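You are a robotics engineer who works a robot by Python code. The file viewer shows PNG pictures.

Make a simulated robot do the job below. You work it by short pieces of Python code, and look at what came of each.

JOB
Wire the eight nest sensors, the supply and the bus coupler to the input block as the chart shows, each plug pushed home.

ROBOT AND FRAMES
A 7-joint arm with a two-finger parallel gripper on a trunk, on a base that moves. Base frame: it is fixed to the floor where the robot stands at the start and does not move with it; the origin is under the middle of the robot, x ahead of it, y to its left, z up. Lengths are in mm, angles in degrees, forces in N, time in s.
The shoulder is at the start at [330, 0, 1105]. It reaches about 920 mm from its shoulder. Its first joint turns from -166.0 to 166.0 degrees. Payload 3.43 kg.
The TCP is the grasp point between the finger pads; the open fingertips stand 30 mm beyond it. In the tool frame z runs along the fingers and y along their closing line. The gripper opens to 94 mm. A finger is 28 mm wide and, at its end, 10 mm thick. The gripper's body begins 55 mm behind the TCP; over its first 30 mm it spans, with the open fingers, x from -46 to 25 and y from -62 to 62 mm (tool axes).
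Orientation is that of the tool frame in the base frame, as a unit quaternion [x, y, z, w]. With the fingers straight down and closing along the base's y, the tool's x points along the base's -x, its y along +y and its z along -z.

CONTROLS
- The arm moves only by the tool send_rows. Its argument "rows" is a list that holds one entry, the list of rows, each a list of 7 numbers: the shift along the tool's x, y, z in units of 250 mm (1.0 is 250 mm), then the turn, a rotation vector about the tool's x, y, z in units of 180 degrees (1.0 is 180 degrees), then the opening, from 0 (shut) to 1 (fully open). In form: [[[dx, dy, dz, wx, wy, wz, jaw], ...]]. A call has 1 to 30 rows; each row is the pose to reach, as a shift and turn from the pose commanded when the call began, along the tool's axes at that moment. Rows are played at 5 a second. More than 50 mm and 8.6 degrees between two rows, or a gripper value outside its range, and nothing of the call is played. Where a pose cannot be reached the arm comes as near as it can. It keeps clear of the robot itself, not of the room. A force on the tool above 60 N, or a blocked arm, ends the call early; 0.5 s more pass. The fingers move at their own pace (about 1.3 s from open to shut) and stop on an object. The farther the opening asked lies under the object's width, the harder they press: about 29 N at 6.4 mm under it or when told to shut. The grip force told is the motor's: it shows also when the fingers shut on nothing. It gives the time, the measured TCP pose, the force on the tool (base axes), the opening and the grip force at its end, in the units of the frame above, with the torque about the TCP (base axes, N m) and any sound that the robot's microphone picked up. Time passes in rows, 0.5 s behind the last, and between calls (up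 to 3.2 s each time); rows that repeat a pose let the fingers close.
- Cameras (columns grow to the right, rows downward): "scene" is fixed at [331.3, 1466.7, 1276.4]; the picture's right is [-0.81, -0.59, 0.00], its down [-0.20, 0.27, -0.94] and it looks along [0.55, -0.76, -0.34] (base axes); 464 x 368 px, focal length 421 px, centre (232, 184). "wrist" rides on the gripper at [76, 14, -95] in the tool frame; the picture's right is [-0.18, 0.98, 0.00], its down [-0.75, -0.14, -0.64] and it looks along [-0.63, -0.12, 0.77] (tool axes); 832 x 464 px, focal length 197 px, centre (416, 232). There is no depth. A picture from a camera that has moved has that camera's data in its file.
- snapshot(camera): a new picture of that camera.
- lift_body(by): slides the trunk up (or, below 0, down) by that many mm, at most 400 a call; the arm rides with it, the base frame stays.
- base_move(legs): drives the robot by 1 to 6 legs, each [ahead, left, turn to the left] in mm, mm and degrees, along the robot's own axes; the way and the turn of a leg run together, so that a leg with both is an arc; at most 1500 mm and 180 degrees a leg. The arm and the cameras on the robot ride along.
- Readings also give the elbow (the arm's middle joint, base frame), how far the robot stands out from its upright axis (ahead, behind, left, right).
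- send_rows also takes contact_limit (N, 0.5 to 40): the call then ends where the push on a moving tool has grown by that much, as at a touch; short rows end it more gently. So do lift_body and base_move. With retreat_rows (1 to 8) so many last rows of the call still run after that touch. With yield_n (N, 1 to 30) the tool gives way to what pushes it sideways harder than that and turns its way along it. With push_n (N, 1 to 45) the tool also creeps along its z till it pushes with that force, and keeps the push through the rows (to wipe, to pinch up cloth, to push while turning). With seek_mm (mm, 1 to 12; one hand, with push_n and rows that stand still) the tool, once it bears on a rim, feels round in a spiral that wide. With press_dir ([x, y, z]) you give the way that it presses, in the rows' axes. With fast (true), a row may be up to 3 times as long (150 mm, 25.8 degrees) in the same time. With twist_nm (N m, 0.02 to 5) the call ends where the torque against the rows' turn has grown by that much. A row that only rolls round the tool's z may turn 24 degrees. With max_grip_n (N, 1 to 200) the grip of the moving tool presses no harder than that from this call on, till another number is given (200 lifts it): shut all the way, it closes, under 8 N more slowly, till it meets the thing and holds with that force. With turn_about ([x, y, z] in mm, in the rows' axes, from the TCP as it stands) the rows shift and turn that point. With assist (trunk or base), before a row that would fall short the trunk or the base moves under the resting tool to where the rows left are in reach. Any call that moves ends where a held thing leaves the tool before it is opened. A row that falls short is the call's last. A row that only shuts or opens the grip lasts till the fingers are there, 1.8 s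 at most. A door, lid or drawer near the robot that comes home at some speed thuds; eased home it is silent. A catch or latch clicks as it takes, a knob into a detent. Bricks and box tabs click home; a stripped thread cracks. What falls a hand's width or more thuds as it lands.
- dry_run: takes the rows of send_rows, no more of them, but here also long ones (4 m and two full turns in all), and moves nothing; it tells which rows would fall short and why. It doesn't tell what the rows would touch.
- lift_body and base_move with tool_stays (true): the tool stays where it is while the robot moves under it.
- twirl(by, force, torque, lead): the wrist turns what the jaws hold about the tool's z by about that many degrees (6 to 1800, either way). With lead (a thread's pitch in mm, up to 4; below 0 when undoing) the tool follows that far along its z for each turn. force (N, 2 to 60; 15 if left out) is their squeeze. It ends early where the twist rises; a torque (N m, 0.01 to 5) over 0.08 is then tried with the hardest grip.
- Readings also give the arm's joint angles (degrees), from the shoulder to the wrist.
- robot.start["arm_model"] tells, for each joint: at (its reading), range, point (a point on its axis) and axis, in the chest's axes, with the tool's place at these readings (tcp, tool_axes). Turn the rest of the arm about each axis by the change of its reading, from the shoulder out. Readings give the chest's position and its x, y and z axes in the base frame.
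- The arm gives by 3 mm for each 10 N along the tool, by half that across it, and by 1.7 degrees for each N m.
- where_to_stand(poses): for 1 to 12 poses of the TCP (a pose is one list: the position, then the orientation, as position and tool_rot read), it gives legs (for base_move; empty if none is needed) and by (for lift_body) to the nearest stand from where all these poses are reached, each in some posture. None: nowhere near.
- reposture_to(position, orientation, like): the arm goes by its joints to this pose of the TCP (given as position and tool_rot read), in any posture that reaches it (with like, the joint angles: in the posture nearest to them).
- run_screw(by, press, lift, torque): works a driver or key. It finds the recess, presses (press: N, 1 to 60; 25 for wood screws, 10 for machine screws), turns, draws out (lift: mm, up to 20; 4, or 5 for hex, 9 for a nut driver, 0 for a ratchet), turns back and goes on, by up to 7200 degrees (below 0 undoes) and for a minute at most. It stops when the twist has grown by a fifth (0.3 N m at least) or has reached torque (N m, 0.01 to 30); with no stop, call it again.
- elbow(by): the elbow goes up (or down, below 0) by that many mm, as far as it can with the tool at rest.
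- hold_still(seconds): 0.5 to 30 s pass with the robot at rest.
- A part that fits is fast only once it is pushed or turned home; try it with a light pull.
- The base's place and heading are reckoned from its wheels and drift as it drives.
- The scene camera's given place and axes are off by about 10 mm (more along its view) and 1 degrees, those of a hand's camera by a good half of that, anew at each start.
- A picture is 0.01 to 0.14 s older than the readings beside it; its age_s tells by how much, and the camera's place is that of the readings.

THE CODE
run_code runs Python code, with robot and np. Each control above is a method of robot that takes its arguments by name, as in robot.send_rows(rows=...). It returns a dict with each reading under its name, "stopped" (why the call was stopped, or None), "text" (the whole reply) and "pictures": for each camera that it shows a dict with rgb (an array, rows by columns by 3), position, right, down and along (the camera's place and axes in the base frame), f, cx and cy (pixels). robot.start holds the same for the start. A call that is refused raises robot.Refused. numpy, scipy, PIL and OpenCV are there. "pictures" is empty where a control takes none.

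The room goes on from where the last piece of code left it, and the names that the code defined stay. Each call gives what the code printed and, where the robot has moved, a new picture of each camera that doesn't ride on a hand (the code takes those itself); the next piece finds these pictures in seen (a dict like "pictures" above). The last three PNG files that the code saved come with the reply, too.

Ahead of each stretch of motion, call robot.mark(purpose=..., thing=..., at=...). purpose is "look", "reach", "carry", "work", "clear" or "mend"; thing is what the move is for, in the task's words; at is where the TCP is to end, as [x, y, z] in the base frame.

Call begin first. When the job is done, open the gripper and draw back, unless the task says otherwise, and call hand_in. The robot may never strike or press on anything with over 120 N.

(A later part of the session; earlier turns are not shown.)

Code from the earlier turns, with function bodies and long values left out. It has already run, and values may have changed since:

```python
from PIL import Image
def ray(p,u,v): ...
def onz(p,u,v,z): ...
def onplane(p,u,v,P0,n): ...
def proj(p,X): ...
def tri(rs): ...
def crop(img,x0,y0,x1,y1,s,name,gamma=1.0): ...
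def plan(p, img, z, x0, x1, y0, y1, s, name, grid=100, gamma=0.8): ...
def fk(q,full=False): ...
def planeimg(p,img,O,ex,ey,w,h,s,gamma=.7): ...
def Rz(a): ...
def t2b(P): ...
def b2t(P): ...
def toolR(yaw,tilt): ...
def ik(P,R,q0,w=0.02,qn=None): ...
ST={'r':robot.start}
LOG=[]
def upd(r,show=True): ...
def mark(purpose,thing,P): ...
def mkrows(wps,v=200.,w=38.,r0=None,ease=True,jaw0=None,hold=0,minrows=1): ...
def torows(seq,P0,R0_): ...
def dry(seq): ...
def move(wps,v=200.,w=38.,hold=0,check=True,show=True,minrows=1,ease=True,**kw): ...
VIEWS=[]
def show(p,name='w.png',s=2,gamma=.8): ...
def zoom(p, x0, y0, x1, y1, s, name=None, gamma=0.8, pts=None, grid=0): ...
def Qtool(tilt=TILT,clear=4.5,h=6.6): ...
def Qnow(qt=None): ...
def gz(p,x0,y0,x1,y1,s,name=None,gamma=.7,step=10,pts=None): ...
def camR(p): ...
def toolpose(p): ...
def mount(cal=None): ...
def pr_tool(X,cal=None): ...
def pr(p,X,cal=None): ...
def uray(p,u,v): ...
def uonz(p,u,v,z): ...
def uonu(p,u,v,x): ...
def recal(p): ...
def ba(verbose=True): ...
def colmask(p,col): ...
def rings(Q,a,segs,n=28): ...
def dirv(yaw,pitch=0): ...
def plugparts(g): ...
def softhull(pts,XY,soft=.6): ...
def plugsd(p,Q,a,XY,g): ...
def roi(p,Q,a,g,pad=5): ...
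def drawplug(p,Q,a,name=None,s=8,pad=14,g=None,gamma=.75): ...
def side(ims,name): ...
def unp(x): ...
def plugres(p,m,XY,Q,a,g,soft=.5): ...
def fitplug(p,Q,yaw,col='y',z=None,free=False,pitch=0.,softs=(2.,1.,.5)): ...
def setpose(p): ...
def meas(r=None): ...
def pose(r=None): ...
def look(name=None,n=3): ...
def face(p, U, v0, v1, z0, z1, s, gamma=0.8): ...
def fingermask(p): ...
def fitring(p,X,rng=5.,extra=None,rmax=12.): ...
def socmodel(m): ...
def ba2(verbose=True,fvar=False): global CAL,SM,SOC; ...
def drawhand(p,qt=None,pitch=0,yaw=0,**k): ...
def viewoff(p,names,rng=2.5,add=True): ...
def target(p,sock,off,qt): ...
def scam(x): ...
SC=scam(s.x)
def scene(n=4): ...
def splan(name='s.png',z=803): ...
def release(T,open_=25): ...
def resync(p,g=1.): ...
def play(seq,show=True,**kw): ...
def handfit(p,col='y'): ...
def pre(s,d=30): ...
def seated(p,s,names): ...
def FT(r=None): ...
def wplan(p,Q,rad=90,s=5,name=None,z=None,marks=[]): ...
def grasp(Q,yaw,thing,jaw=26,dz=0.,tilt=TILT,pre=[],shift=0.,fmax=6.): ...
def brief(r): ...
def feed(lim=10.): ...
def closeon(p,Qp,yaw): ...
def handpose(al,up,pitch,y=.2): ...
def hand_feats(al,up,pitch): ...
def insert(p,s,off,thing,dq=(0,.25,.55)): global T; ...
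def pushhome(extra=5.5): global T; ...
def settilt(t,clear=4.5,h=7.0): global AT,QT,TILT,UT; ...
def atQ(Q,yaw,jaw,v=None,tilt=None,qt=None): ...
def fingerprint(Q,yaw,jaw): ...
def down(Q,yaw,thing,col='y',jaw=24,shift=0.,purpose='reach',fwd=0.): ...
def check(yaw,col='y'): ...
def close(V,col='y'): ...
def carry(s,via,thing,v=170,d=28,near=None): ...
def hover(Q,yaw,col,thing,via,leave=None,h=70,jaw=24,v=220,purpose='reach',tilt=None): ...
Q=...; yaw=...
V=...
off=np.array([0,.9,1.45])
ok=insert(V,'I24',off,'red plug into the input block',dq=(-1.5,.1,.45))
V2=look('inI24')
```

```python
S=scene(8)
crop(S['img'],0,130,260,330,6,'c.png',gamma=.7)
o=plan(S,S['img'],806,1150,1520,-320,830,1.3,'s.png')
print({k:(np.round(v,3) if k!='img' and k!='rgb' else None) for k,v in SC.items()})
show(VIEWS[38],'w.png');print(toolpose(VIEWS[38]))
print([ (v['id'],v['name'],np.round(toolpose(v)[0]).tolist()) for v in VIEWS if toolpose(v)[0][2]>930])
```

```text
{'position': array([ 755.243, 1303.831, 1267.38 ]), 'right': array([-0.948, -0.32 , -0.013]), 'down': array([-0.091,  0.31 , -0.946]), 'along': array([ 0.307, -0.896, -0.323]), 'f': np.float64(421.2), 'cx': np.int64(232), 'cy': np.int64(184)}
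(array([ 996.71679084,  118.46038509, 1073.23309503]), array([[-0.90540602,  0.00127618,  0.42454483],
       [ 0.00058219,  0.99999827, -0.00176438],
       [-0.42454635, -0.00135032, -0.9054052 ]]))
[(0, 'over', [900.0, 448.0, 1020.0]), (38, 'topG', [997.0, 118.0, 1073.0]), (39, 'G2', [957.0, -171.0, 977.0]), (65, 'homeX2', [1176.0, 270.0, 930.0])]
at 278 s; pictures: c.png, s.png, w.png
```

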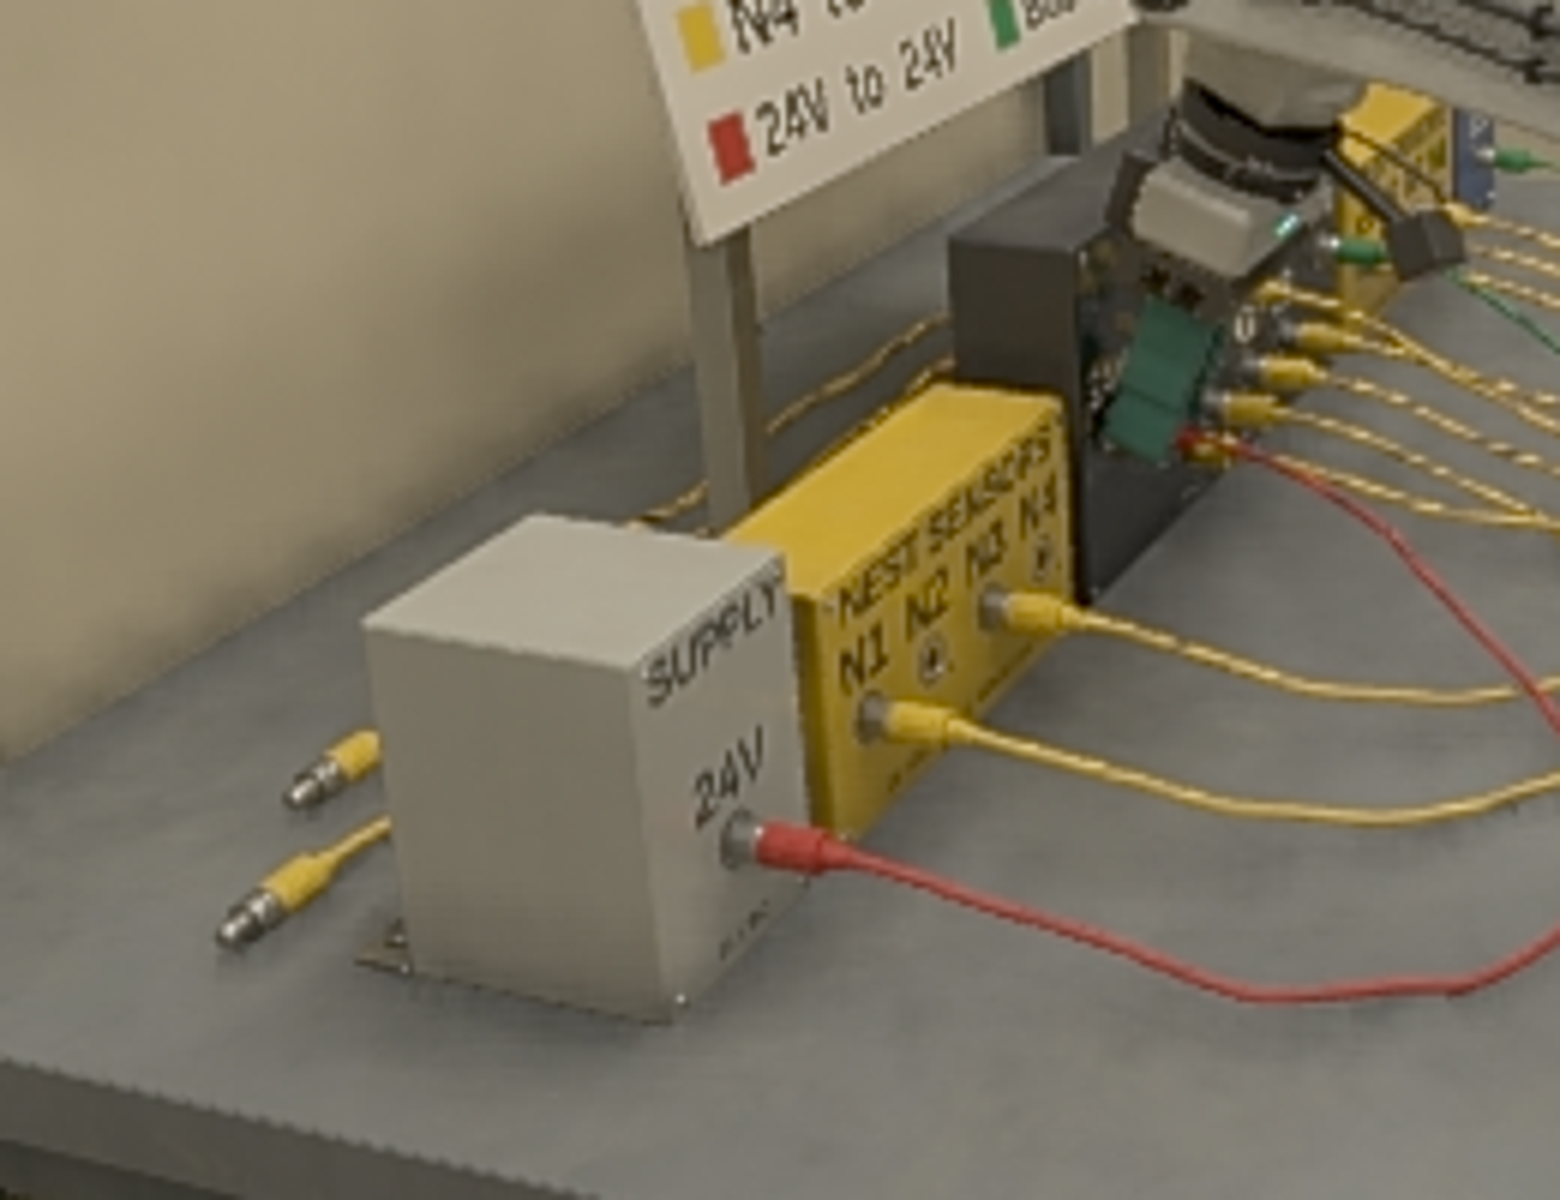

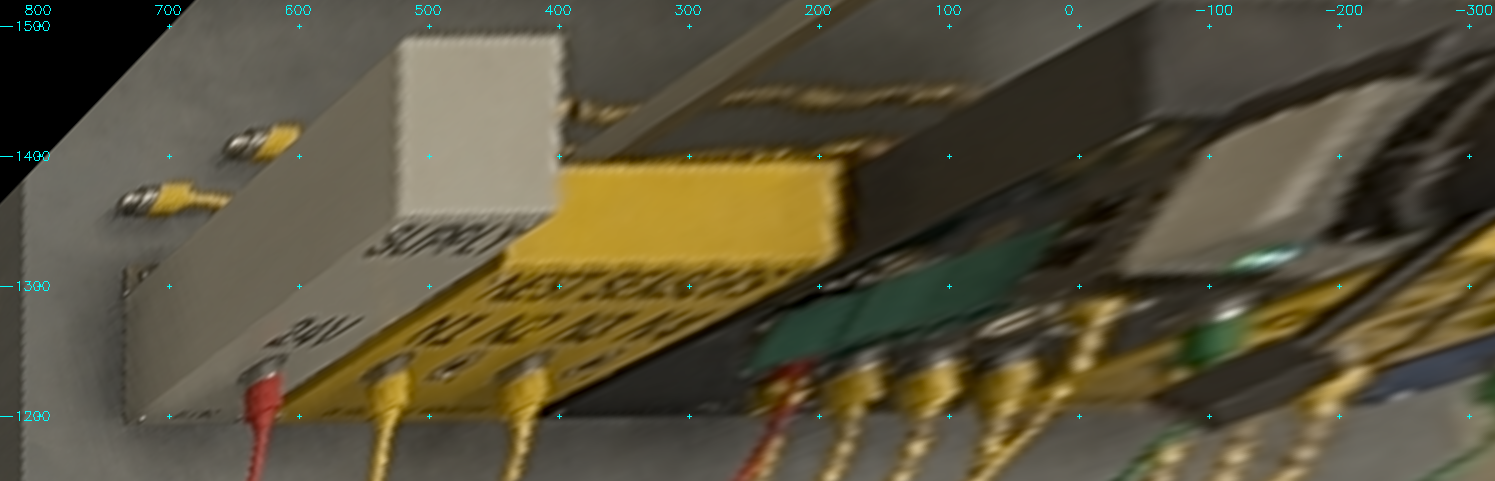

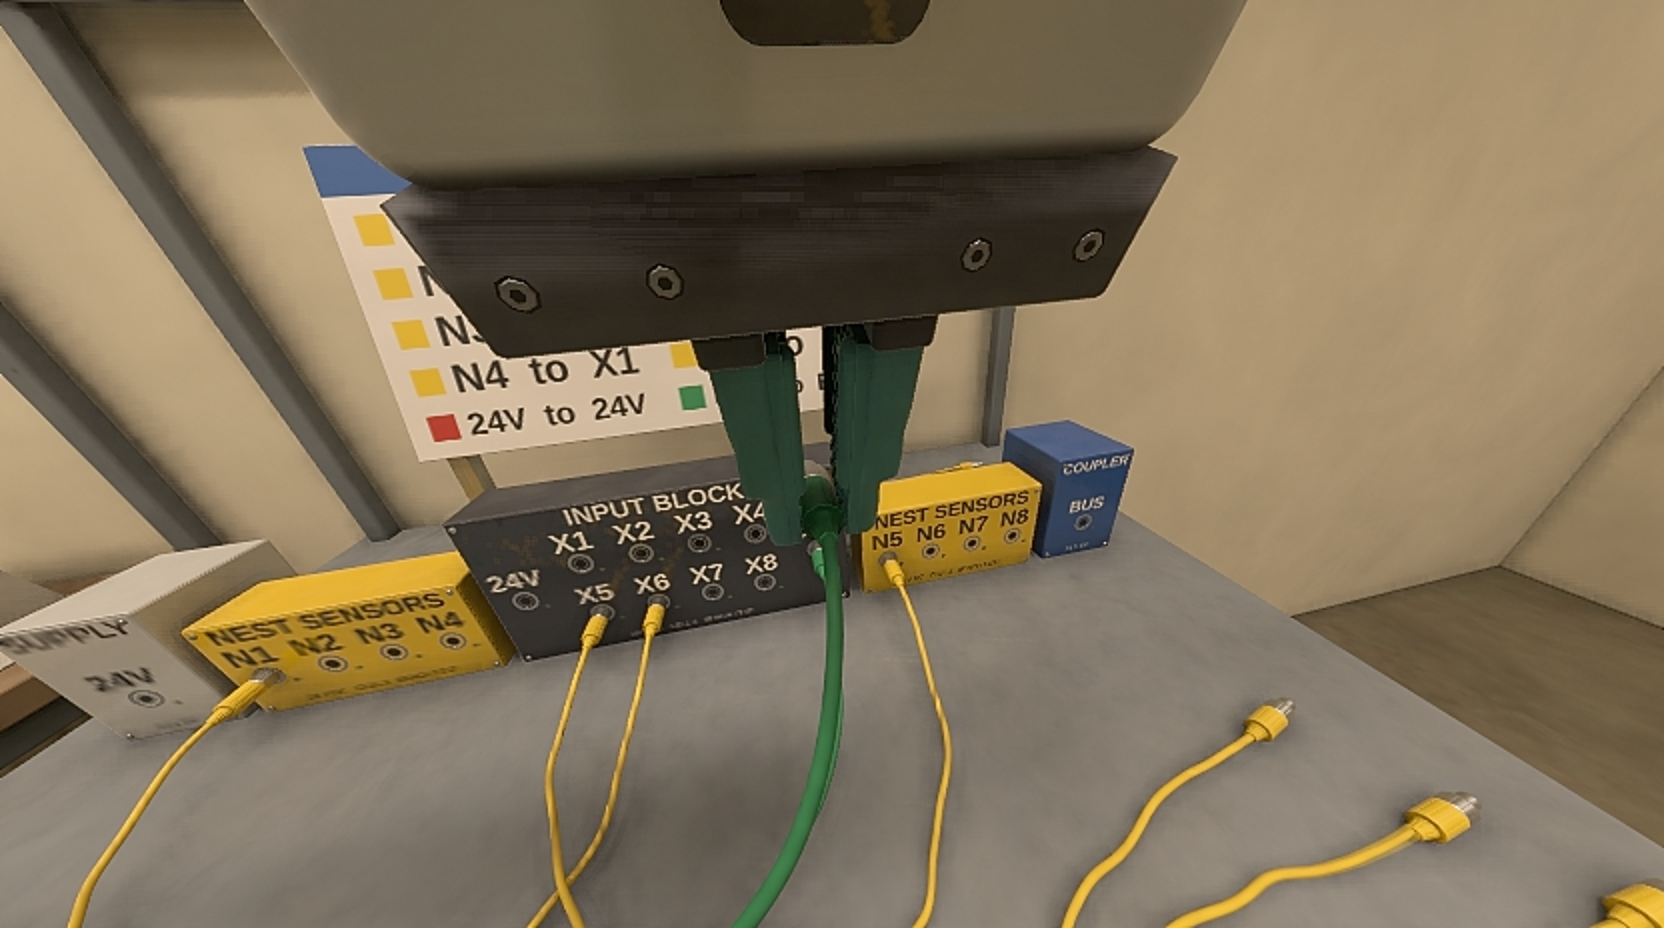

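```python
a=gz(VIEWS[38],420,140,580,290,7,'a.png')
show(VIEWS[0],'w.png')
show(VIEWS[39],'b.png')
```

```text
at 278 s; pictures: a.png, w.png, b.png
```

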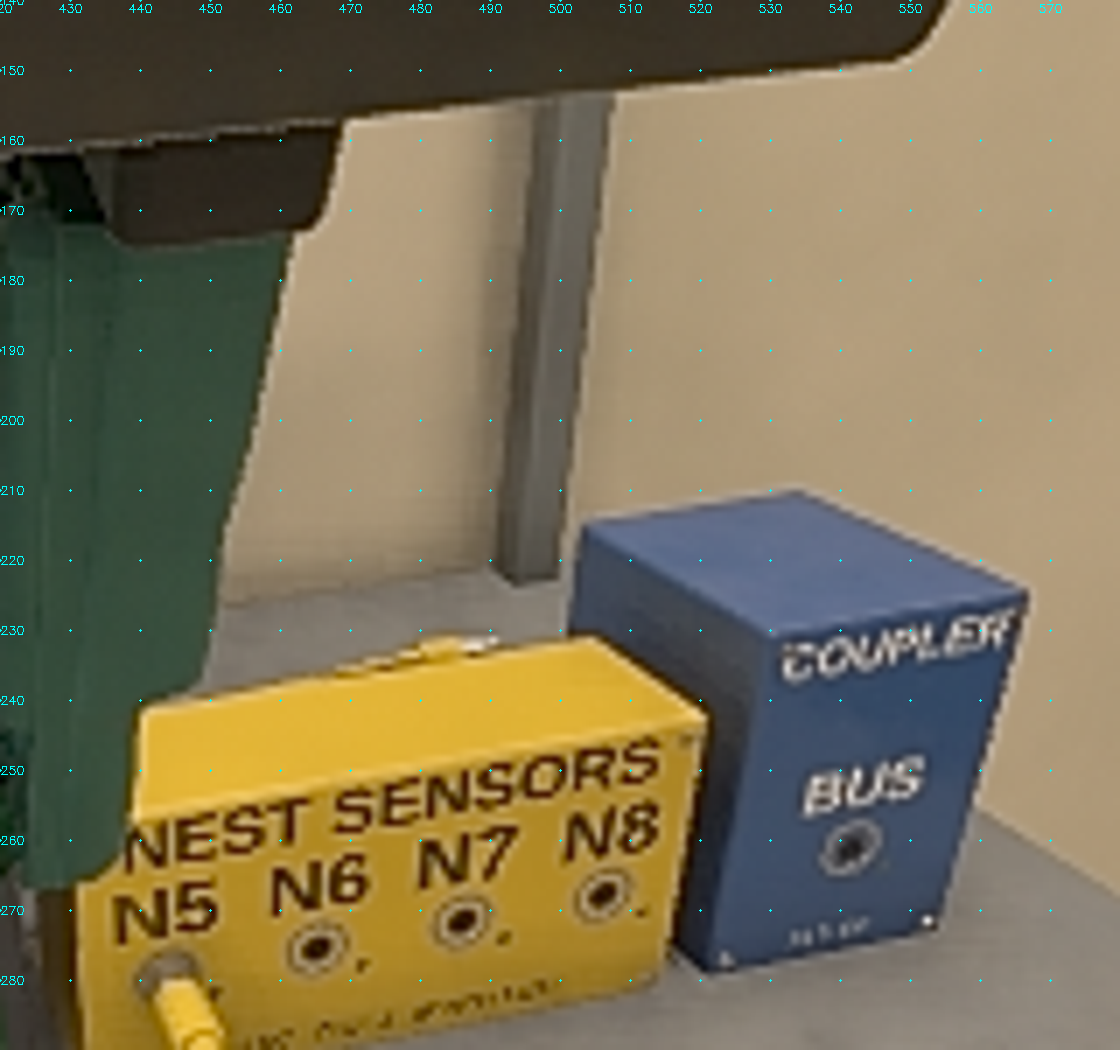

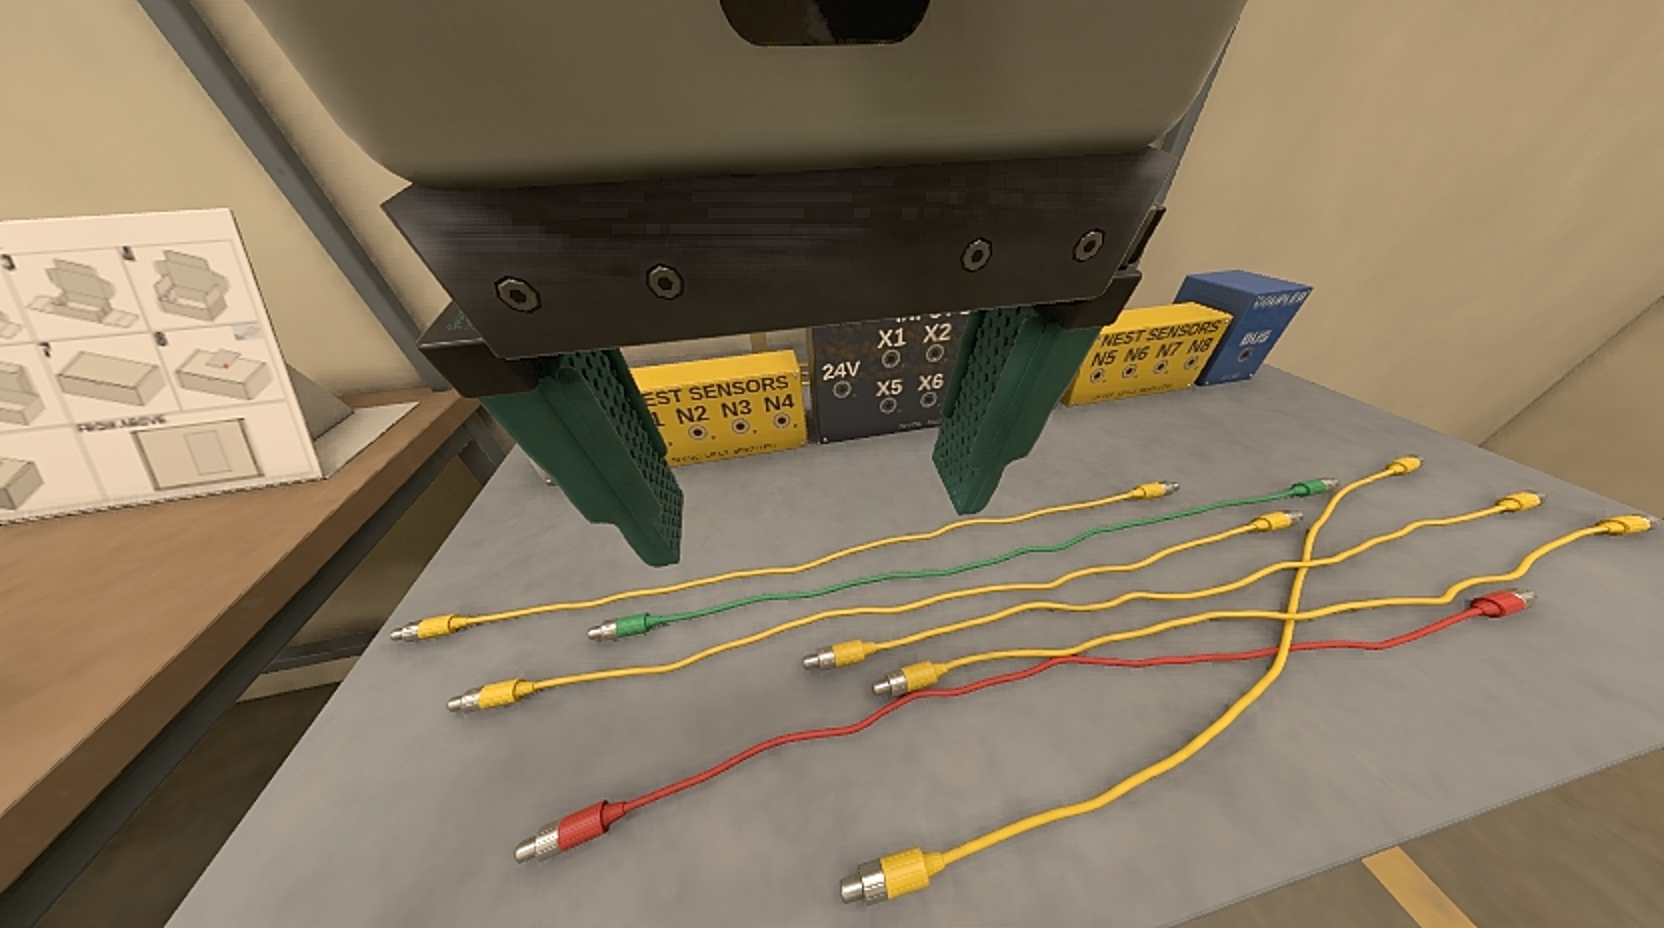

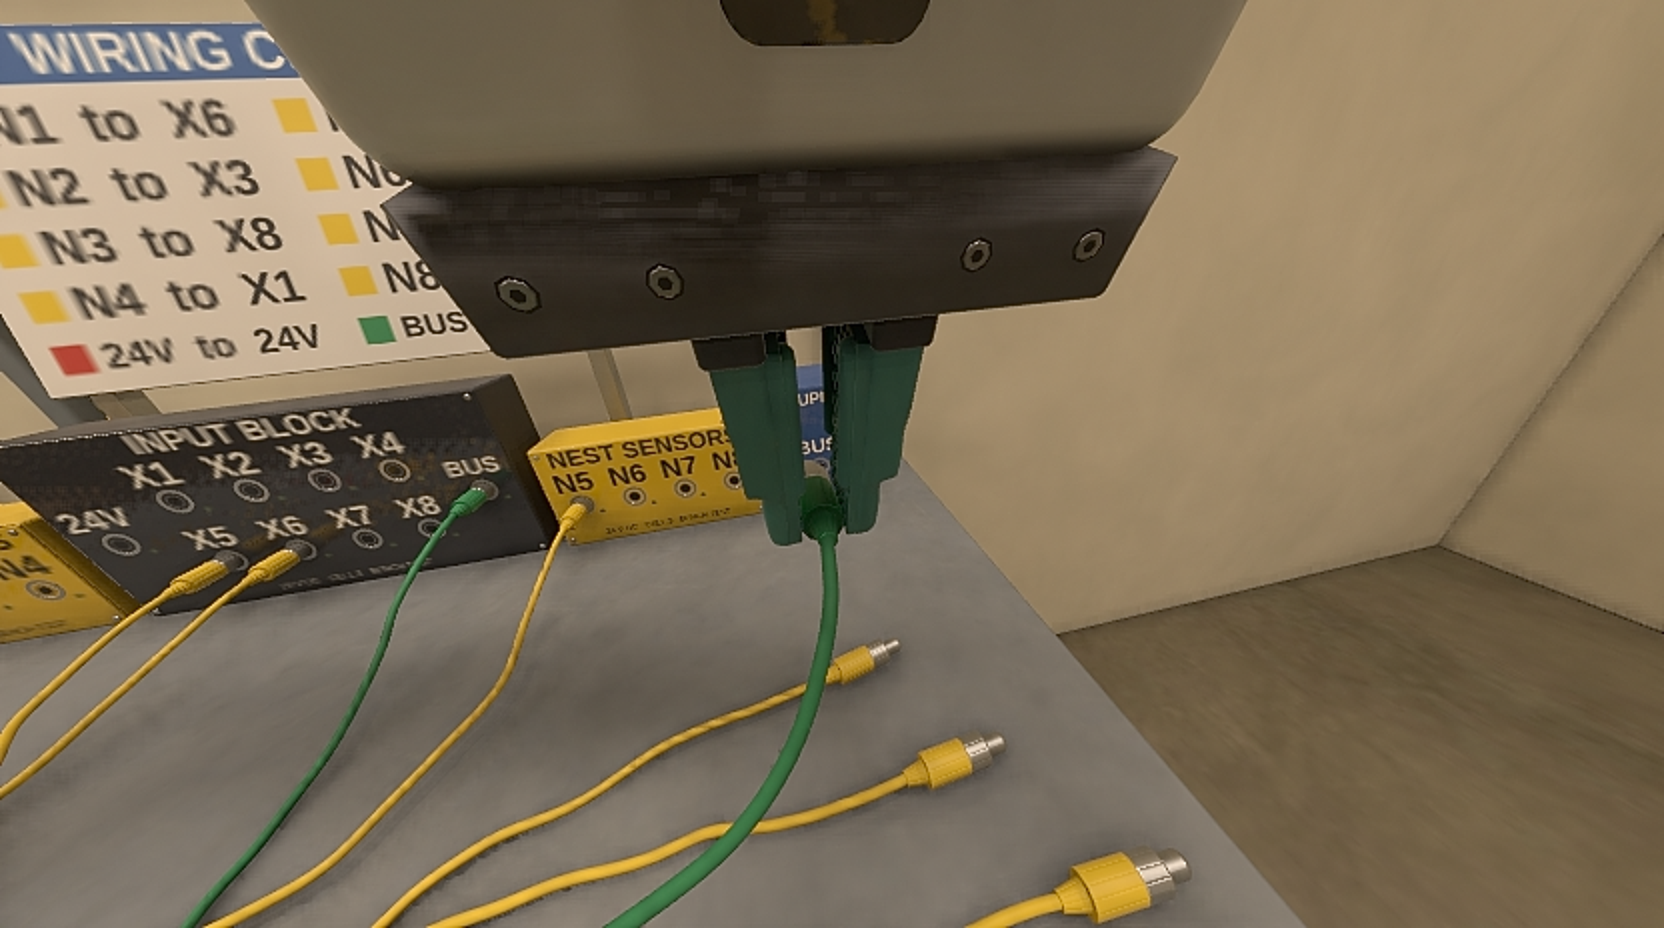

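```python
def sray(u,v):
    d=SC['along']+SC['right']*(u-SC['cx'])/SC['f']+SC['down']*(v-SC['cy'])/SC['f'];return SC['position'],d/np.linalg.norm(d)
def onz(r,z): o,d=r;return o+d*(z-o[2])/d[2]
def onu(r,u): o,d=r;return o+d*(u-o[0])/d[0]
def W2(i,x,y): return uray(VIEWS[i],x/2,y/2)
def T_(n,rs):
    X,e=tri(rs);print(n,X.round(0),np.round(e,1));return X
CBL=T_('chart BL',[sray(117.2,170.8),W2(38,422,460),W2(39,52,398)])
CTL=T_('chart TL',[sray(83,47),W2(38,304,146)])
CBR=T_('chart BR',[sray(198,128),W2(84,1323,156),W2(85,1381,146)])
print('plug B3R',onz(uray(VIEWS[38],488,232),809).round(0),onz(uray(VIEWS[38],480,233),809).round(0),onz(uray(VIEWS[38],468,236),802).round(0))
print('right upright foot',[onz(uray(VIEWS[38],*p),799.5).round(0) for p in[(491,221),(494,223.7),(499.5,222.6)]])
print('left upright foot',[onz(W2(38,*p),799.5).round(0) for p in[(368,541),(385,540),(400,532)]])
print('back edge',[onz(uray(VIEWS[38],*p),799.5).round(0) for p in[(452,226.5),(488,221.7)]],[onz(sray(*p),799.5).round(0) for p in[(0,257),(50,228),(110,194)]])
print('coupler top',[onz(uray(VIEWS[38],*p),929).round(0) for p in[(503,214.5),(534,210),(567,224.5),(530,230.5)]])
print('N58 top',[onz(uray(VIEWS[38],*p),906).round(0) for p in[(505,231),(521,242),(440,241)]])
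print('supply top',[onz(sray(p[0]/6,130+p[1]/6),929).round(0) for p in[(362,622),(535,514),(785,552),(637,668)]])
print('supply flange',[onz(sray(p[0]/6,130+p[1]/6),801).round(0) for p in[(352,962),(412,975)]])
print('N14 top',[onz(sray(p[0]/6,130+p[1]/6),906).round(0) for p in[(940,385),(1060,396),(820,598)]])
print('block top',[onz(sray(p[0]/6,130+p[1]/6),967).round(0) for p in[(950,238),(1078,250)]])
# left post: vertical lines, intersect in plan
def vline(rs):
    A_=[];b=[]
    for o,d in rs:
        n=np.array([-d[1],d[0]]);n/=np.linalg.norm(n);A_.append(n);b.append(n@o[:2])
    return np.linalg.lstsq(np.array(A_),np.array(b),rcond=None)[0].round(0)
print('left post',vline([sray(728/6,130+400/6),W2(38,472,475),W2(85,647,360),W2(39,128,405)]))
print('right post',vline([W2(39,610,385),W2(85,1296,158),sray(1150/6,130+60/6)]))
print(robot.start['arm_model'])
```

```text
chart BL [1318.  493.  981.] [0.8 2.9 2.6]
chart TL [1375.  490. 1256.] [2.6 2.6]
chart BR [1328.   -6.  982.] [4.9 2.9 2.9]
plug B3R [1449. -195.  809.] [1450. -167.  809.] [1455. -126.  802.]
right upright foot [array([1551., -262.,  800.]), array([1524., -260.,  800.]), array([1526., -284.,  800.])]
left upright foot [array([1516.,  791.,  800.]), array([1511.,  763.,  800.]), array([1531.,  756.,  800.])]
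back edge [array([1552., -102.,  800.]), array([1548., -248.,  800.])] [array([1549.,  654.,  800.]), array([1551.,  488.,  800.]), array([1549.,  213.,  800.])]
coupler top [array([1310., -151.,  929.]), array([1311., -237.,  929.]), array([1213., -238.,  929.]), array([1212., -152.,  929.])]
N58 top [array([1267., -133.,  906.]), array([1210., -134.,  906.]), array([1266.,   25.,  906.])]
supply top [array([1294.,  729.,  929.]), array([1295.,  640.,  929.]), array([1195.,  643.,  929.]), array([1192.,  731.,  929.])]
supply flange [array([1320.,  729.,  801.]), array([1296.,  729.,  801.])]
N14 top [array([1254.,  428.,  906.]), array([1200.,  426.,  906.]), array([1193.,  628.,  906.])]
block top [array([1251.,  417.,  967.]), array([1193.,  418.,  967.])]
left post [1333.  466.]
right post [1340.   29.]
{'at': [-125.47, 81.17, 55.24, 61.97, -63.74, -115.16, 72.24], 'range': [[-164.0, 164.0], [-66.0, 124.0], [-147.0, 147.0], [2.0, 147.0], [-164.0, 164.0], [-115.0, 115.0], [-172.0, 172.0]], 'point': [[0.0, -0.2, 100.2], [0.0, -0.2, 0.2], [-63.9, 89.4, -16.8], [-189.5, 318.9, -35.5], [-190.3, 426.7, -5.8], [-67.0, 599.7, 89.4], [-67.0, 599.8, 19.4]], 'axis': [[0.0, 0.0002, -1.0], [0.8145, 0.5802, 0.0001], [-0.5733, 0.8048, -0.1534], [0.5376, 0.2283, -0.8117], [0.2764, 0.8618, 0.4254], [0.9523, -0.3053, -0.0002], [-0.0002, 0.0002, -1.0]], 'slides': [False, False, False, False, False, False, False], 'tcp': [-67.0, 599.8, -115.6], 'tool_axes': [[-1.0, 0.0002, 0.0002], [0.0002, 1.0, 0.0002], [-0.0002, 0.0002, -1.0]]}
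at 278 s; pictures: none, as the robot has not moved
```

```python
print(robot.start['text'][:1500])
for k,p in robot.start['pictures'].items():
    a=p['rgb']
    if k=='wrist': a=a[::-1,::-1]
    Image.fromarray(a).resize((a.shape[1]*2,a.shape[0]*2),Image.BICUBIC).save('st_'+k+'.png')
    print(k,b2t(p['position']))
for l in LOG[:6]: print(l.get('stands out'),l.get('robot x, y, heading'),b2t(l['position']).round())
print(min(l['stands out'][0] for l in LOG if 'stands out' in l))
show(VIEWS[81],'w.png')
```

```text
time_s: 0.0
position: [263.5, 601.0, 988.5]
tool_rot: [0.0, 1.0, 0.0, 0.0]
force: [-0.2, -0.7, -0.2]
ft_torque: [0.03, 0.0, 0.01]
width: 93.9
finger_force: 0.1
joint angles: [-125.5, 81.2, 55.2, 62.0, -63.7, -115.2, 72.2]
elbow: [141.1, 316.0, 1069.8]
trunk travel left (down, up): [-300.0, 310.0]
robot x, y, heading: [3.3, 0.7, 0.1]
stands out: [557.0, 450.0, 670.0, 290.0]
chest position: [330.0, 0.5, 1104.8]
chest axes: [[1.0, 0.0, 0.0], [0.0, 1.0, -0.0002], [0.0, 0.0002, 1.0]]
scene [ 761.5420392  1296.54244147 1276.4       ]
wrist [ 366.0888034   528.09619202 1083.4       ]
[557.0, 450.0, 670.0, 290.0] [3.3, 0.7, 0.1] [ 433.  492. 1173.]
[557.0, 450.0, 671.0, 341.0] [208.7, 326.1, 17.9] [ 556.  850. 1173.]
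[638.0, 450.0, 419.0, 341.0] [202.7, 328.9, 17.7] [ 899.  449. 1022.]
[786.0, 450.0, 516.0, 341.0] [202.7, 328.9, 17.7] [1032.  741.  911.]
[779.0, 450.0, 509.0, 341.0] [202.7, 328.9, 17.7] [1023.  733.  844.]
[780.0, 450.0, 509.0, 341.0] [202.7, 328.9, 17.7] [1024.  734.  832.]
557.0
at 278 s; pictures: st_scene.png, st_wrist.png, w.png
```

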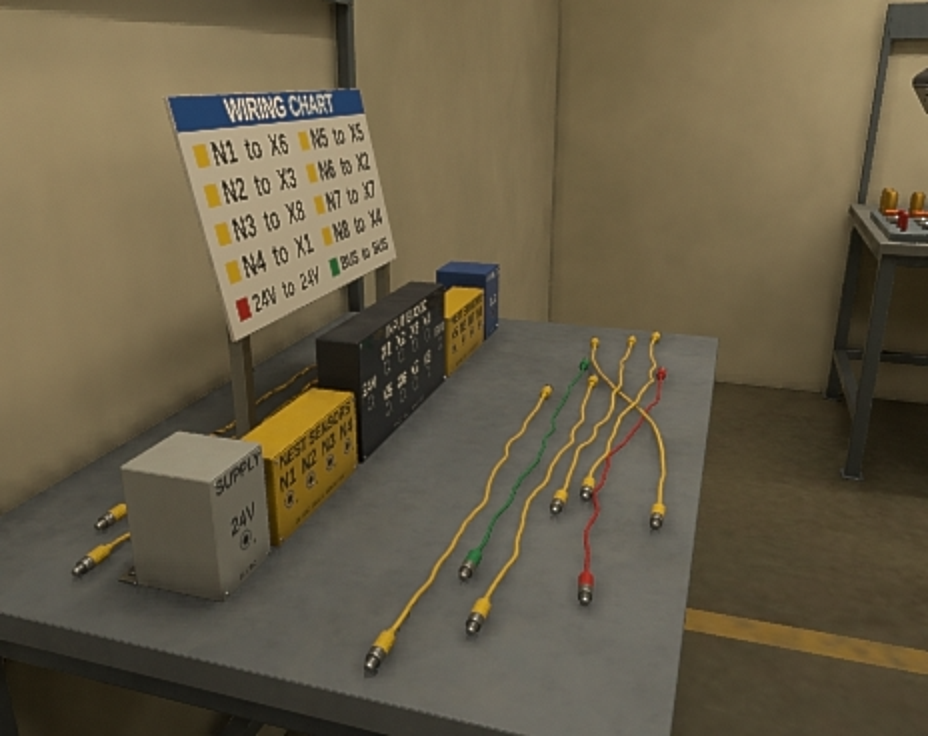

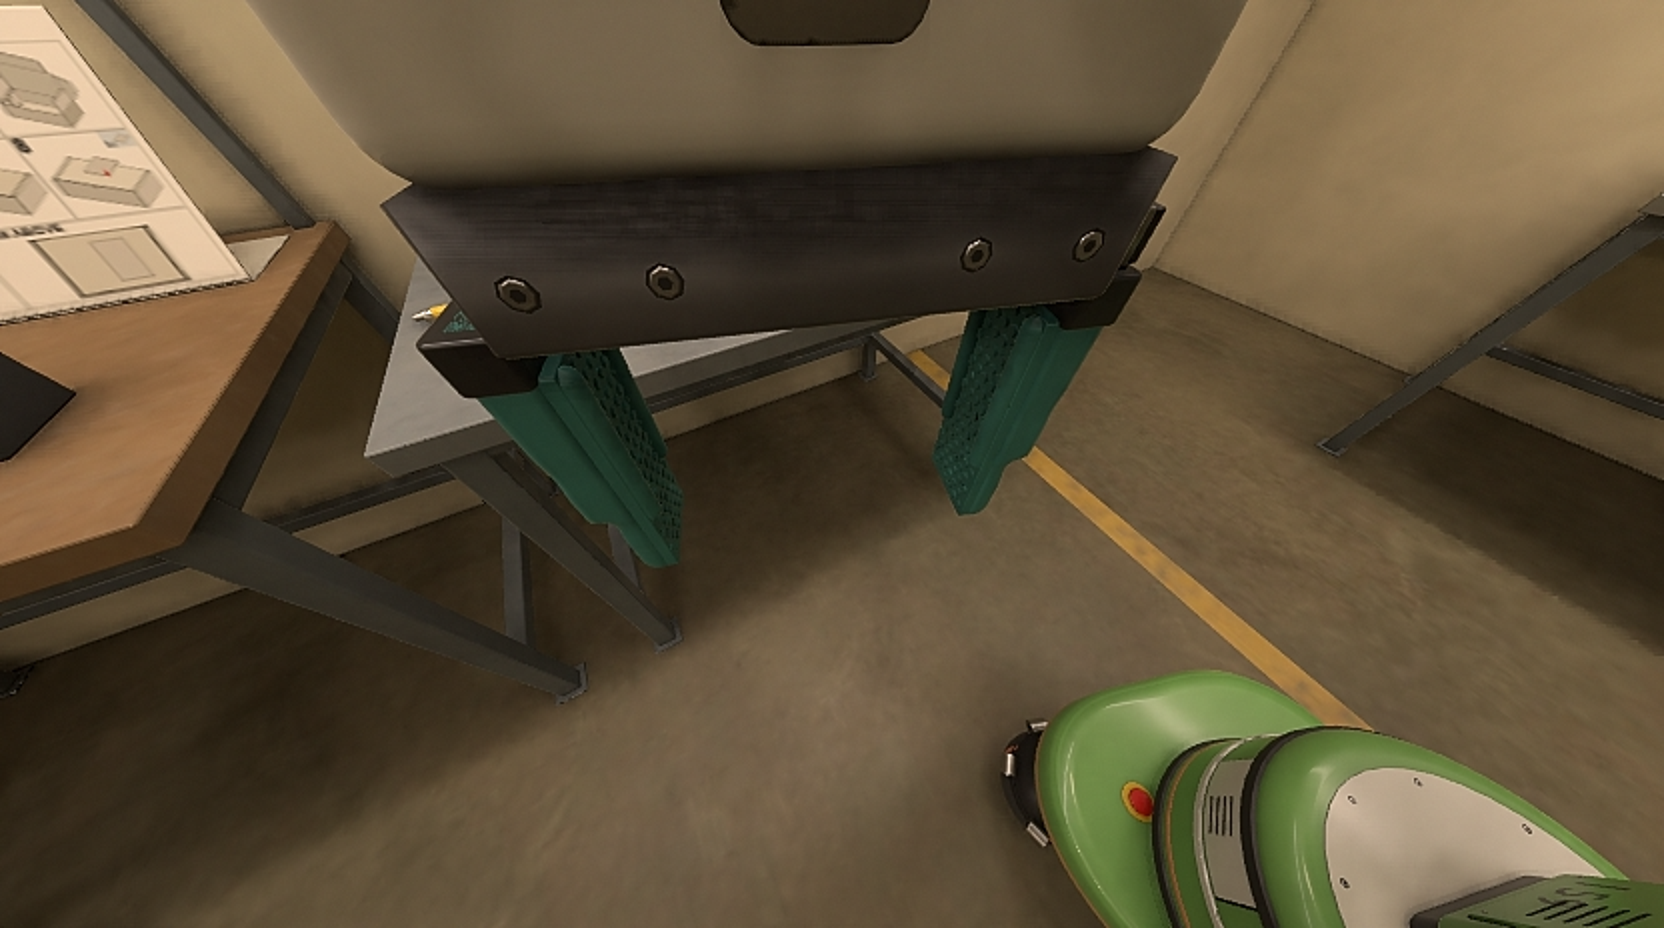

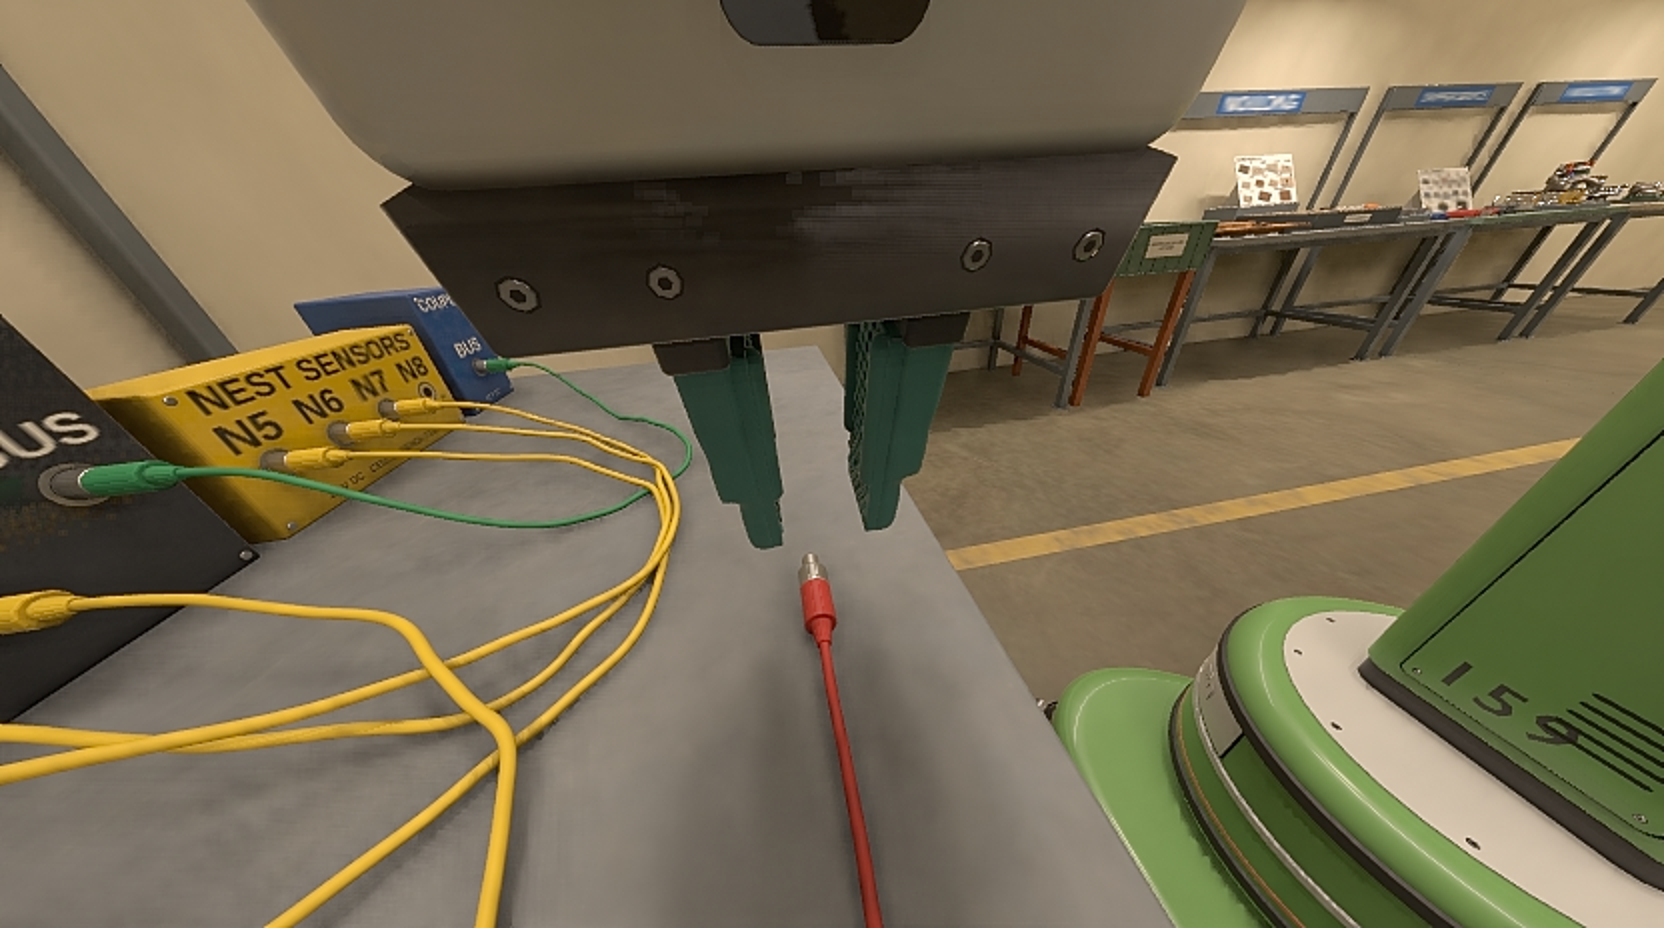

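```python
p0=robot.start['pictures']['wrist']
def r0(x,y):
    u=832-x/2;v=464-y/2
    d=np.array(p0['along'])+np.array(p0['right'])*(u-416)/197+np.array(p0['down'])*(v-232)/197
    return np.array(p0['position']),d/np.linalg.norm(d)
print('wheel FL',[onz(r0(*p),75).round(0) for p in[(1003,770),(1035,722),(1040,845)]])
print('plate',[onz(r0(*p),160).round(0) for p in[(1036,770),(1060,712),(1130,685),(1200,670),(1280,695),(1100,925)]])
for z in (300,400): print('drum',z,[onz(r0(*p),z).round(0) for p in[(1255,800),(1330,730),(1420,745),(1410,915),(1540,880)]])
print('leg FL',b2t(onz(r0(668,637),0)).round(0),'nb leg',b2t(onz(r0(572,685),0)).round(0),'leg BR',b2t(onz(r0(868,377),0)).round(0),'other bench',b2t(onz(r0(1332,448),0)).round(0))
def onv(r,v): o,d=r;return o+d*(v-o[1])/d[1]
for v in (100,150,200): print('column',v,[onv(W2(81,*p),v).round(0) for p in[(1365,665),(1664,375),(1664,875)]])
print('wheel FR',onz(W2(81,1045,712),100).round(0),'plate',onz(W2(81,1060,700),160).round(0))
print('nb bench corner',b2t(onz(r0(135,527),800)).round(0),b2t(onz(r0(331,222),800)).round(0),b2t(onz(r0(366,457),800)).round(0))
# boom in scene
print('boom tip',[onv(sray(*p),v).round(0) for p in[(388,5),(390,15)] for v in(250,330)])
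```

```text
wheel FL [array([161., 267.,  75.]), array([224., 161.,  75.]), array([ 46., 250.,  75.])]
plate [array([152., 236., 160.]), array([228., 142., 160.]), array([245., -28., 160.]), array([ 243., -193.,  160.]), array([ 172., -318.,  160.]), array([-41., 235., 160.])]
drum 300 [array([ 63., -14., 300.]), array([ 116., -213.,  300.]), array([  72., -337.,  300.]), array([ -74., -116.,  300.]), array([ -81., -328.,  300.])]
drum 400 [array([ 79.,  66., 400.]), array([ 125., -107.,  400.]), array([  87., -215.,  400.]), array([-40., -23., 400.]), array([ -47., -208.,  400.])]
leg FL [847. 756.   0.] nb leg [846. 989.   0.] leg BR [1529. -279.    0.] other bench [  352. -1576.     0.]
column 100 [array([ 50., 100., 344.]), array([ 62., 100., 797.]), array([35896.,   100., 27170.])]
column 150 [array([232., 150., 481.]), array([242., 150., 833.]), array([28088.,   150., 21326.])]
column 200 [array([415., 200., 618.]), array([422., 200., 869.]), array([20279.,   200., 15483.])]
wheel FR [427. -32. 100.] plate [417. -22. 160.]
nb bench corner [788. 955. 800.] [1568.  977.  800.] [793. 802. 800.]
boom tip [array([ 750.,  250., 1336.]), array([ 750.,  330., 1331.]), array([ 744.,  250., 1316.]), array([ 745.,  330., 1312.])]
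at 278 s; pictures: none, as the robot has not moved
```

```python
def shoulder(r=None): return b2t((r or ST['r'])['chest position'])
SH0=shoulder();print(SH0)
def emul(items):
    seq=[]
    for sh,Qp,y,t in items:
        P,R,j=atQ(np.array(Qp,float)-np.array(sh)+shoulder(),y,20,tilt=t);seq.append((P,R,j))
        w=P-R[:,2]*205-shoulder();print(len(seq),Qp,y,t,'wrist rel',w.round(0),round(np.linalg.norm(w)))
    P0,R0_=pose();return robot.dry_run(rows=[torows(seq,P0,R0_)])['text']
F=(855,700,1370);Wk=(600,580,1370)
it=[(SH0,(1130,380,930),5,20),(SH0,(1040,380,1000),50,20),(F,(1365,715,950),92,20),(F,(1365,725,806),92,20),
(F,(1367,750,880),92,25),(F,(1370,830,1080),85,50),(F,(1370,870,1300),55,70),(F,(1370,860,1480),10,80),(F,(1370,880,1545),-10,80),
(Wk,(1000,750,1500),-45,80),(Wk,(960,600,1425),-65,75),(Wk,(940,420,1256),-75,55),(Wk,(970,280,1066),-50,35),(Wk,(1090,225,940),-10,21),(Wk,(1204,218,904),1,20),
(Wk,(1100,260,960),10,20),(Wk,(1000,500,960),50,20),(Wk,(960,730,876),90,20),(Wk,(960,740,806),90,20),(Wk,(1050,620,890),30,20),(Wk,(1197,548,844),1,20),(Wk,(1050,560,1000),50,20),(F,(1410,643,806),95,20)]
print(emul(it))
print('black thing',[b2t(onz(r0(75,395),z)).round(0) for z in (800,850,900)],'sheet',b2t(onz(r0(250,280),800)).round(0),b2t(onz(r0(289,238),800)).round(0))
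print('sheet top',tri([W2(0,230,209),W2(76,1360,61),W2(79,183,12)]))
```

```text
[ 625.40067579  248.31225245 1286.8       ]
1 (1130, 380, 930) 5 20 wrist rel [ 407.  123. -138.] 447
2 (1040, 380, 1000) 50 20 wrist rel [352.  57. -68.] 363
3 (1365, 715, 950) 92 20 wrist rel [ 513.  -83. -201.] 558
4 (1365, 725, 806) 92 20 wrist rel [ 513.  -73. -345.] 623
5 (1367, 750, 880) 92 25 wrist rel [ 516.  -67. -281.] 591
6 (1370, 830, 1080) 85 50 wrist rel [ 498.  -63. -150.] 524
7 (1370, 870, 1300) 55 70 wrist rel [383. -19.  -5.] 383
8 (1370, 860, 1480) 10 80 wrist rel [280. 119. 134.] 333
9 (1370, 880, 1545) -10 80 wrist rel [280. 221. 199.] 409
10 (1000, 750, 1500) -45 80 wrist rel [231. 339. 154.] 438
11 (960, 600, 1425) -65 75 wrist rel [261. 233. 100.] 364
12 (940, 420, 1256) -75 55 wrist rel [287.  39.   9.] 289
13 (970, 280, 1066) -50 35 wrist rel [ 273. -184. -118.] 350
14 (1090, 225, 940) -10 21 wrist rel [ 390. -337. -213.] 558
15 (1204, 218, 904) 1 20 wrist rel [ 506. -364. -247.] 670
16 (1100, 260, 960) 10 20 wrist rel [ 403. -337. -191.] 559
17 (1000, 500, 960) 50 20 wrist rel [ 337. -155. -191.] 417
18 (960, 730, 876) 90 20 wrist rel [ 360.   52. -275.] 456
19 (960, 740, 806) 90 20 wrist rel [ 360.   62. -345.] 503
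20 (1050, 620, 890) 30 20 wrist rel [ 365.   -9. -261.] 449
21 (1197, 548, 844) 1 20 wrist rel [ 499.  -34. -307.] 587
22 (1050, 560, 1000) 50 20 wrist rel [ 387.  -95. -151.] 426
23 (1410, 643, 806) 95 20 wrist rel [ 564. -155. -345.] 679
would fall short: row 10, 11, 12, 13, 14, 15 (row 10: the arm would meet the robot's body; short by 100.0 mm and 32.0 degrees; another posture of the arm reaches the last pose; with assist the robot looks for a place from which the rows are in reach)
black thing [array([1055., 1100.,  800.]), array([934., 999., 850.]), array([812., 898., 900.])] sheet [1323. 1028.  800.] [1505. 1025.  800.]
sheet top (array([1422.20907545, 1006.58061949, 1063.41180894]), [np.float64(0.3466210984206915), np.float64(1.1213404425010962), np.float64(0.7850072115321053)])
at 278 s; pictures: scene
```

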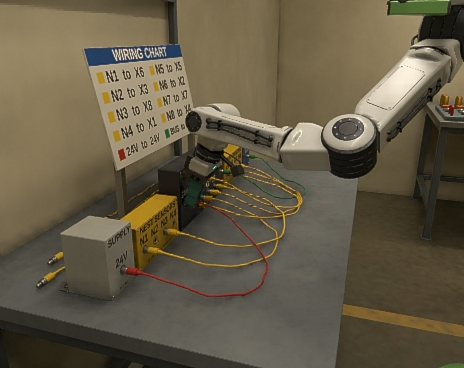

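```python
def emul(items,v=False):
    seq=[]
    for sh,Qp,y,t in items:
        P,R,j=atQ(np.array(Qp,float)-np.array(sh)+shoulder(),y,20,tilt=t);seq.append((P,R,j))
        w=P-R[:,2]*205-shoulder()
        if v: print(len(seq),Qp,y,t,'wrist rel',w.round(0),round(np.linalg.norm(w)))
    P0,R0_=pose();return robot.dry_run(rows=[torows(seq,P0,R0_)])['text'][:170]
head=it[:8]
for Wk in [(560,520,1370),(600,580,1370),(560,520,1410)]:
  for (y1,t1,y2,t2,y3,t3) in [(0,80,0,75,0,55),(-20,80,-35,75,-45,55),(0,60,-10,55,-20,45),(20,70,10,60,0,45),(-30,60,-50,55,-60,45)]:
    tail=[(F,(1370,880,1545),0,t1),(Wk,(1020,750,1500),y1,t1),(Wk,(1010,600,1425),y2,t2),(Wk,(1000,420,1256),y3,t3),(Wk,(1010,280,1066),y3*.6,33),(Wk,(1090,225,940),-5,21),(Wk,(1204,218,904),1,20)]
    print(Wk,(y1,t1,y2,t2,y3,t3),emul(head+tail))
```

```text
(560, 520, 1370) (0, 80, 0, 75, 0, 55) would fall short: row 10, 11, 12, 13, 14, 15 (row 10: the arm would meet the robot's body; short by 66.0 mm and 0.0 degrees; another posture of the arm reaches the last p
(560, 520, 1370) (-20, 80, -35, 75, -45, 55) would fall short: row 10, 11, 12, 13, 14 (row 10: the arm would meet the robot's body; short by 43.0 mm and 10.0 degrees; another posture of the arm reaches the last pose
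(560, 520, 1370) (0, 60, -10, 55, -20, 45) would fall short: row 10, 11, 12, 13, 14, 15 (row 10: the arm would meet the robot's body; short by 42.0 mm and 0.0 degrees; another posture of the arm reaches the last p
(560, 520, 1370) (20, 70, 10, 60, 0, 45) would fall short: row 10, 11, 12, 13, 14, 15 (row 10: the arm would meet the robot's body; short by 46.0 mm and 12.0 degrees; another posture of the arm reaches the last 
(560, 520, 1370) (-30, 60, -50, 55, -60, 45) would fall short: row 10, 11, 12, 13, 14, 15 (row 10: the arm would meet the robot's body; short by 48.0 mm and 16.0 degrees; another posture of the arm reaches the last 
(600, 580, 1370) (0, 80, 0, 75, 0, 55) would fall short: row 10, 11, 12, 13, 14, 15 (row 10: the arm would meet the robot's body; short by 88.0 mm and 0.0 degrees; another posture of the arm reaches the last p
(600, 580, 1370) (-20, 80, -35, 75, -45, 55) would fall short: row 10, 11, 12, 13, 14, 15 (row 10: the arm would meet the robot's body; short by 89.0 mm and 18.0 degrees; another posture of the arm reaches the last 
(600, 580, 1370) (0, 60, -10, 55, -20, 45) would fall short: row 10, 11, 12, 13, 14, 15 (row 10: the arm would meet the robot's body; short by 53.0 mm and 0.0 degrees; another posture of the arm reaches the last p
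(600, 580, 1370) (20, 70, 10, 60, 0, 45) would fall short: row 10, 11, 12, 13, 14, 15 (row 10: joint 4, 6 at its end (1 is at the shoulder); short by 27.0 mm and 5.0 degrees; another posture of the arm reaches t
(600, 580, 1370) (-30, 60, -50, 55, -60, 45) would fall short: row 10, 11, 12, 13, 14, 15 (row 10: the arm would meet the robot's body; short by 58.0 mm and 17.0 degrees; another posture of the arm reaches the last 
(560, 520, 1410) (0, 80, 0, 75, 0, 55) would fall short: row 10, 11, 12, 13, 14 (row 10: the arm would meet the robot's body; short by 81.0 mm and 0.0 degrees; another posture of the arm reaches the last pose;
(560, 520, 1410) (-20, 80, -35, 75, -45, 55) would fall short: row 10, 11, 12, 13, 14, 15 (row 10: the arm would meet the robot's body; short by 53.0 mm and 9.0 degrees; another posture of the arm reaches the last p
(560, 520, 1410) (0, 60, -10, 55, -20, 45) would fall short: row 10, 11, 12, 13, 14 (row 10: the arm would meet the robot's body; short by 70.0 mm and 0.0 degrees; another posture of the arm reaches the last pose;
(560, 520, 1410) (20, 70, 10, 60, 0, 45) would fall short: row 10, 11, 12, 13, 14, 15 (row 10: the arm would meet the robot's body; short by 77.0 mm and 15.0 degrees; another posture of the arm reaches the last 
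(560, 520, 1410) (-30, 60, -50, 55, -60, 45) would fall short: row 10, 11, 12, 13, 14, 15 (row 10: the arm would meet the robot's body; short by 54.0 mm and 14.0 degrees; another posture of the arm reaches the last
at 278 s; pictures: scene
```

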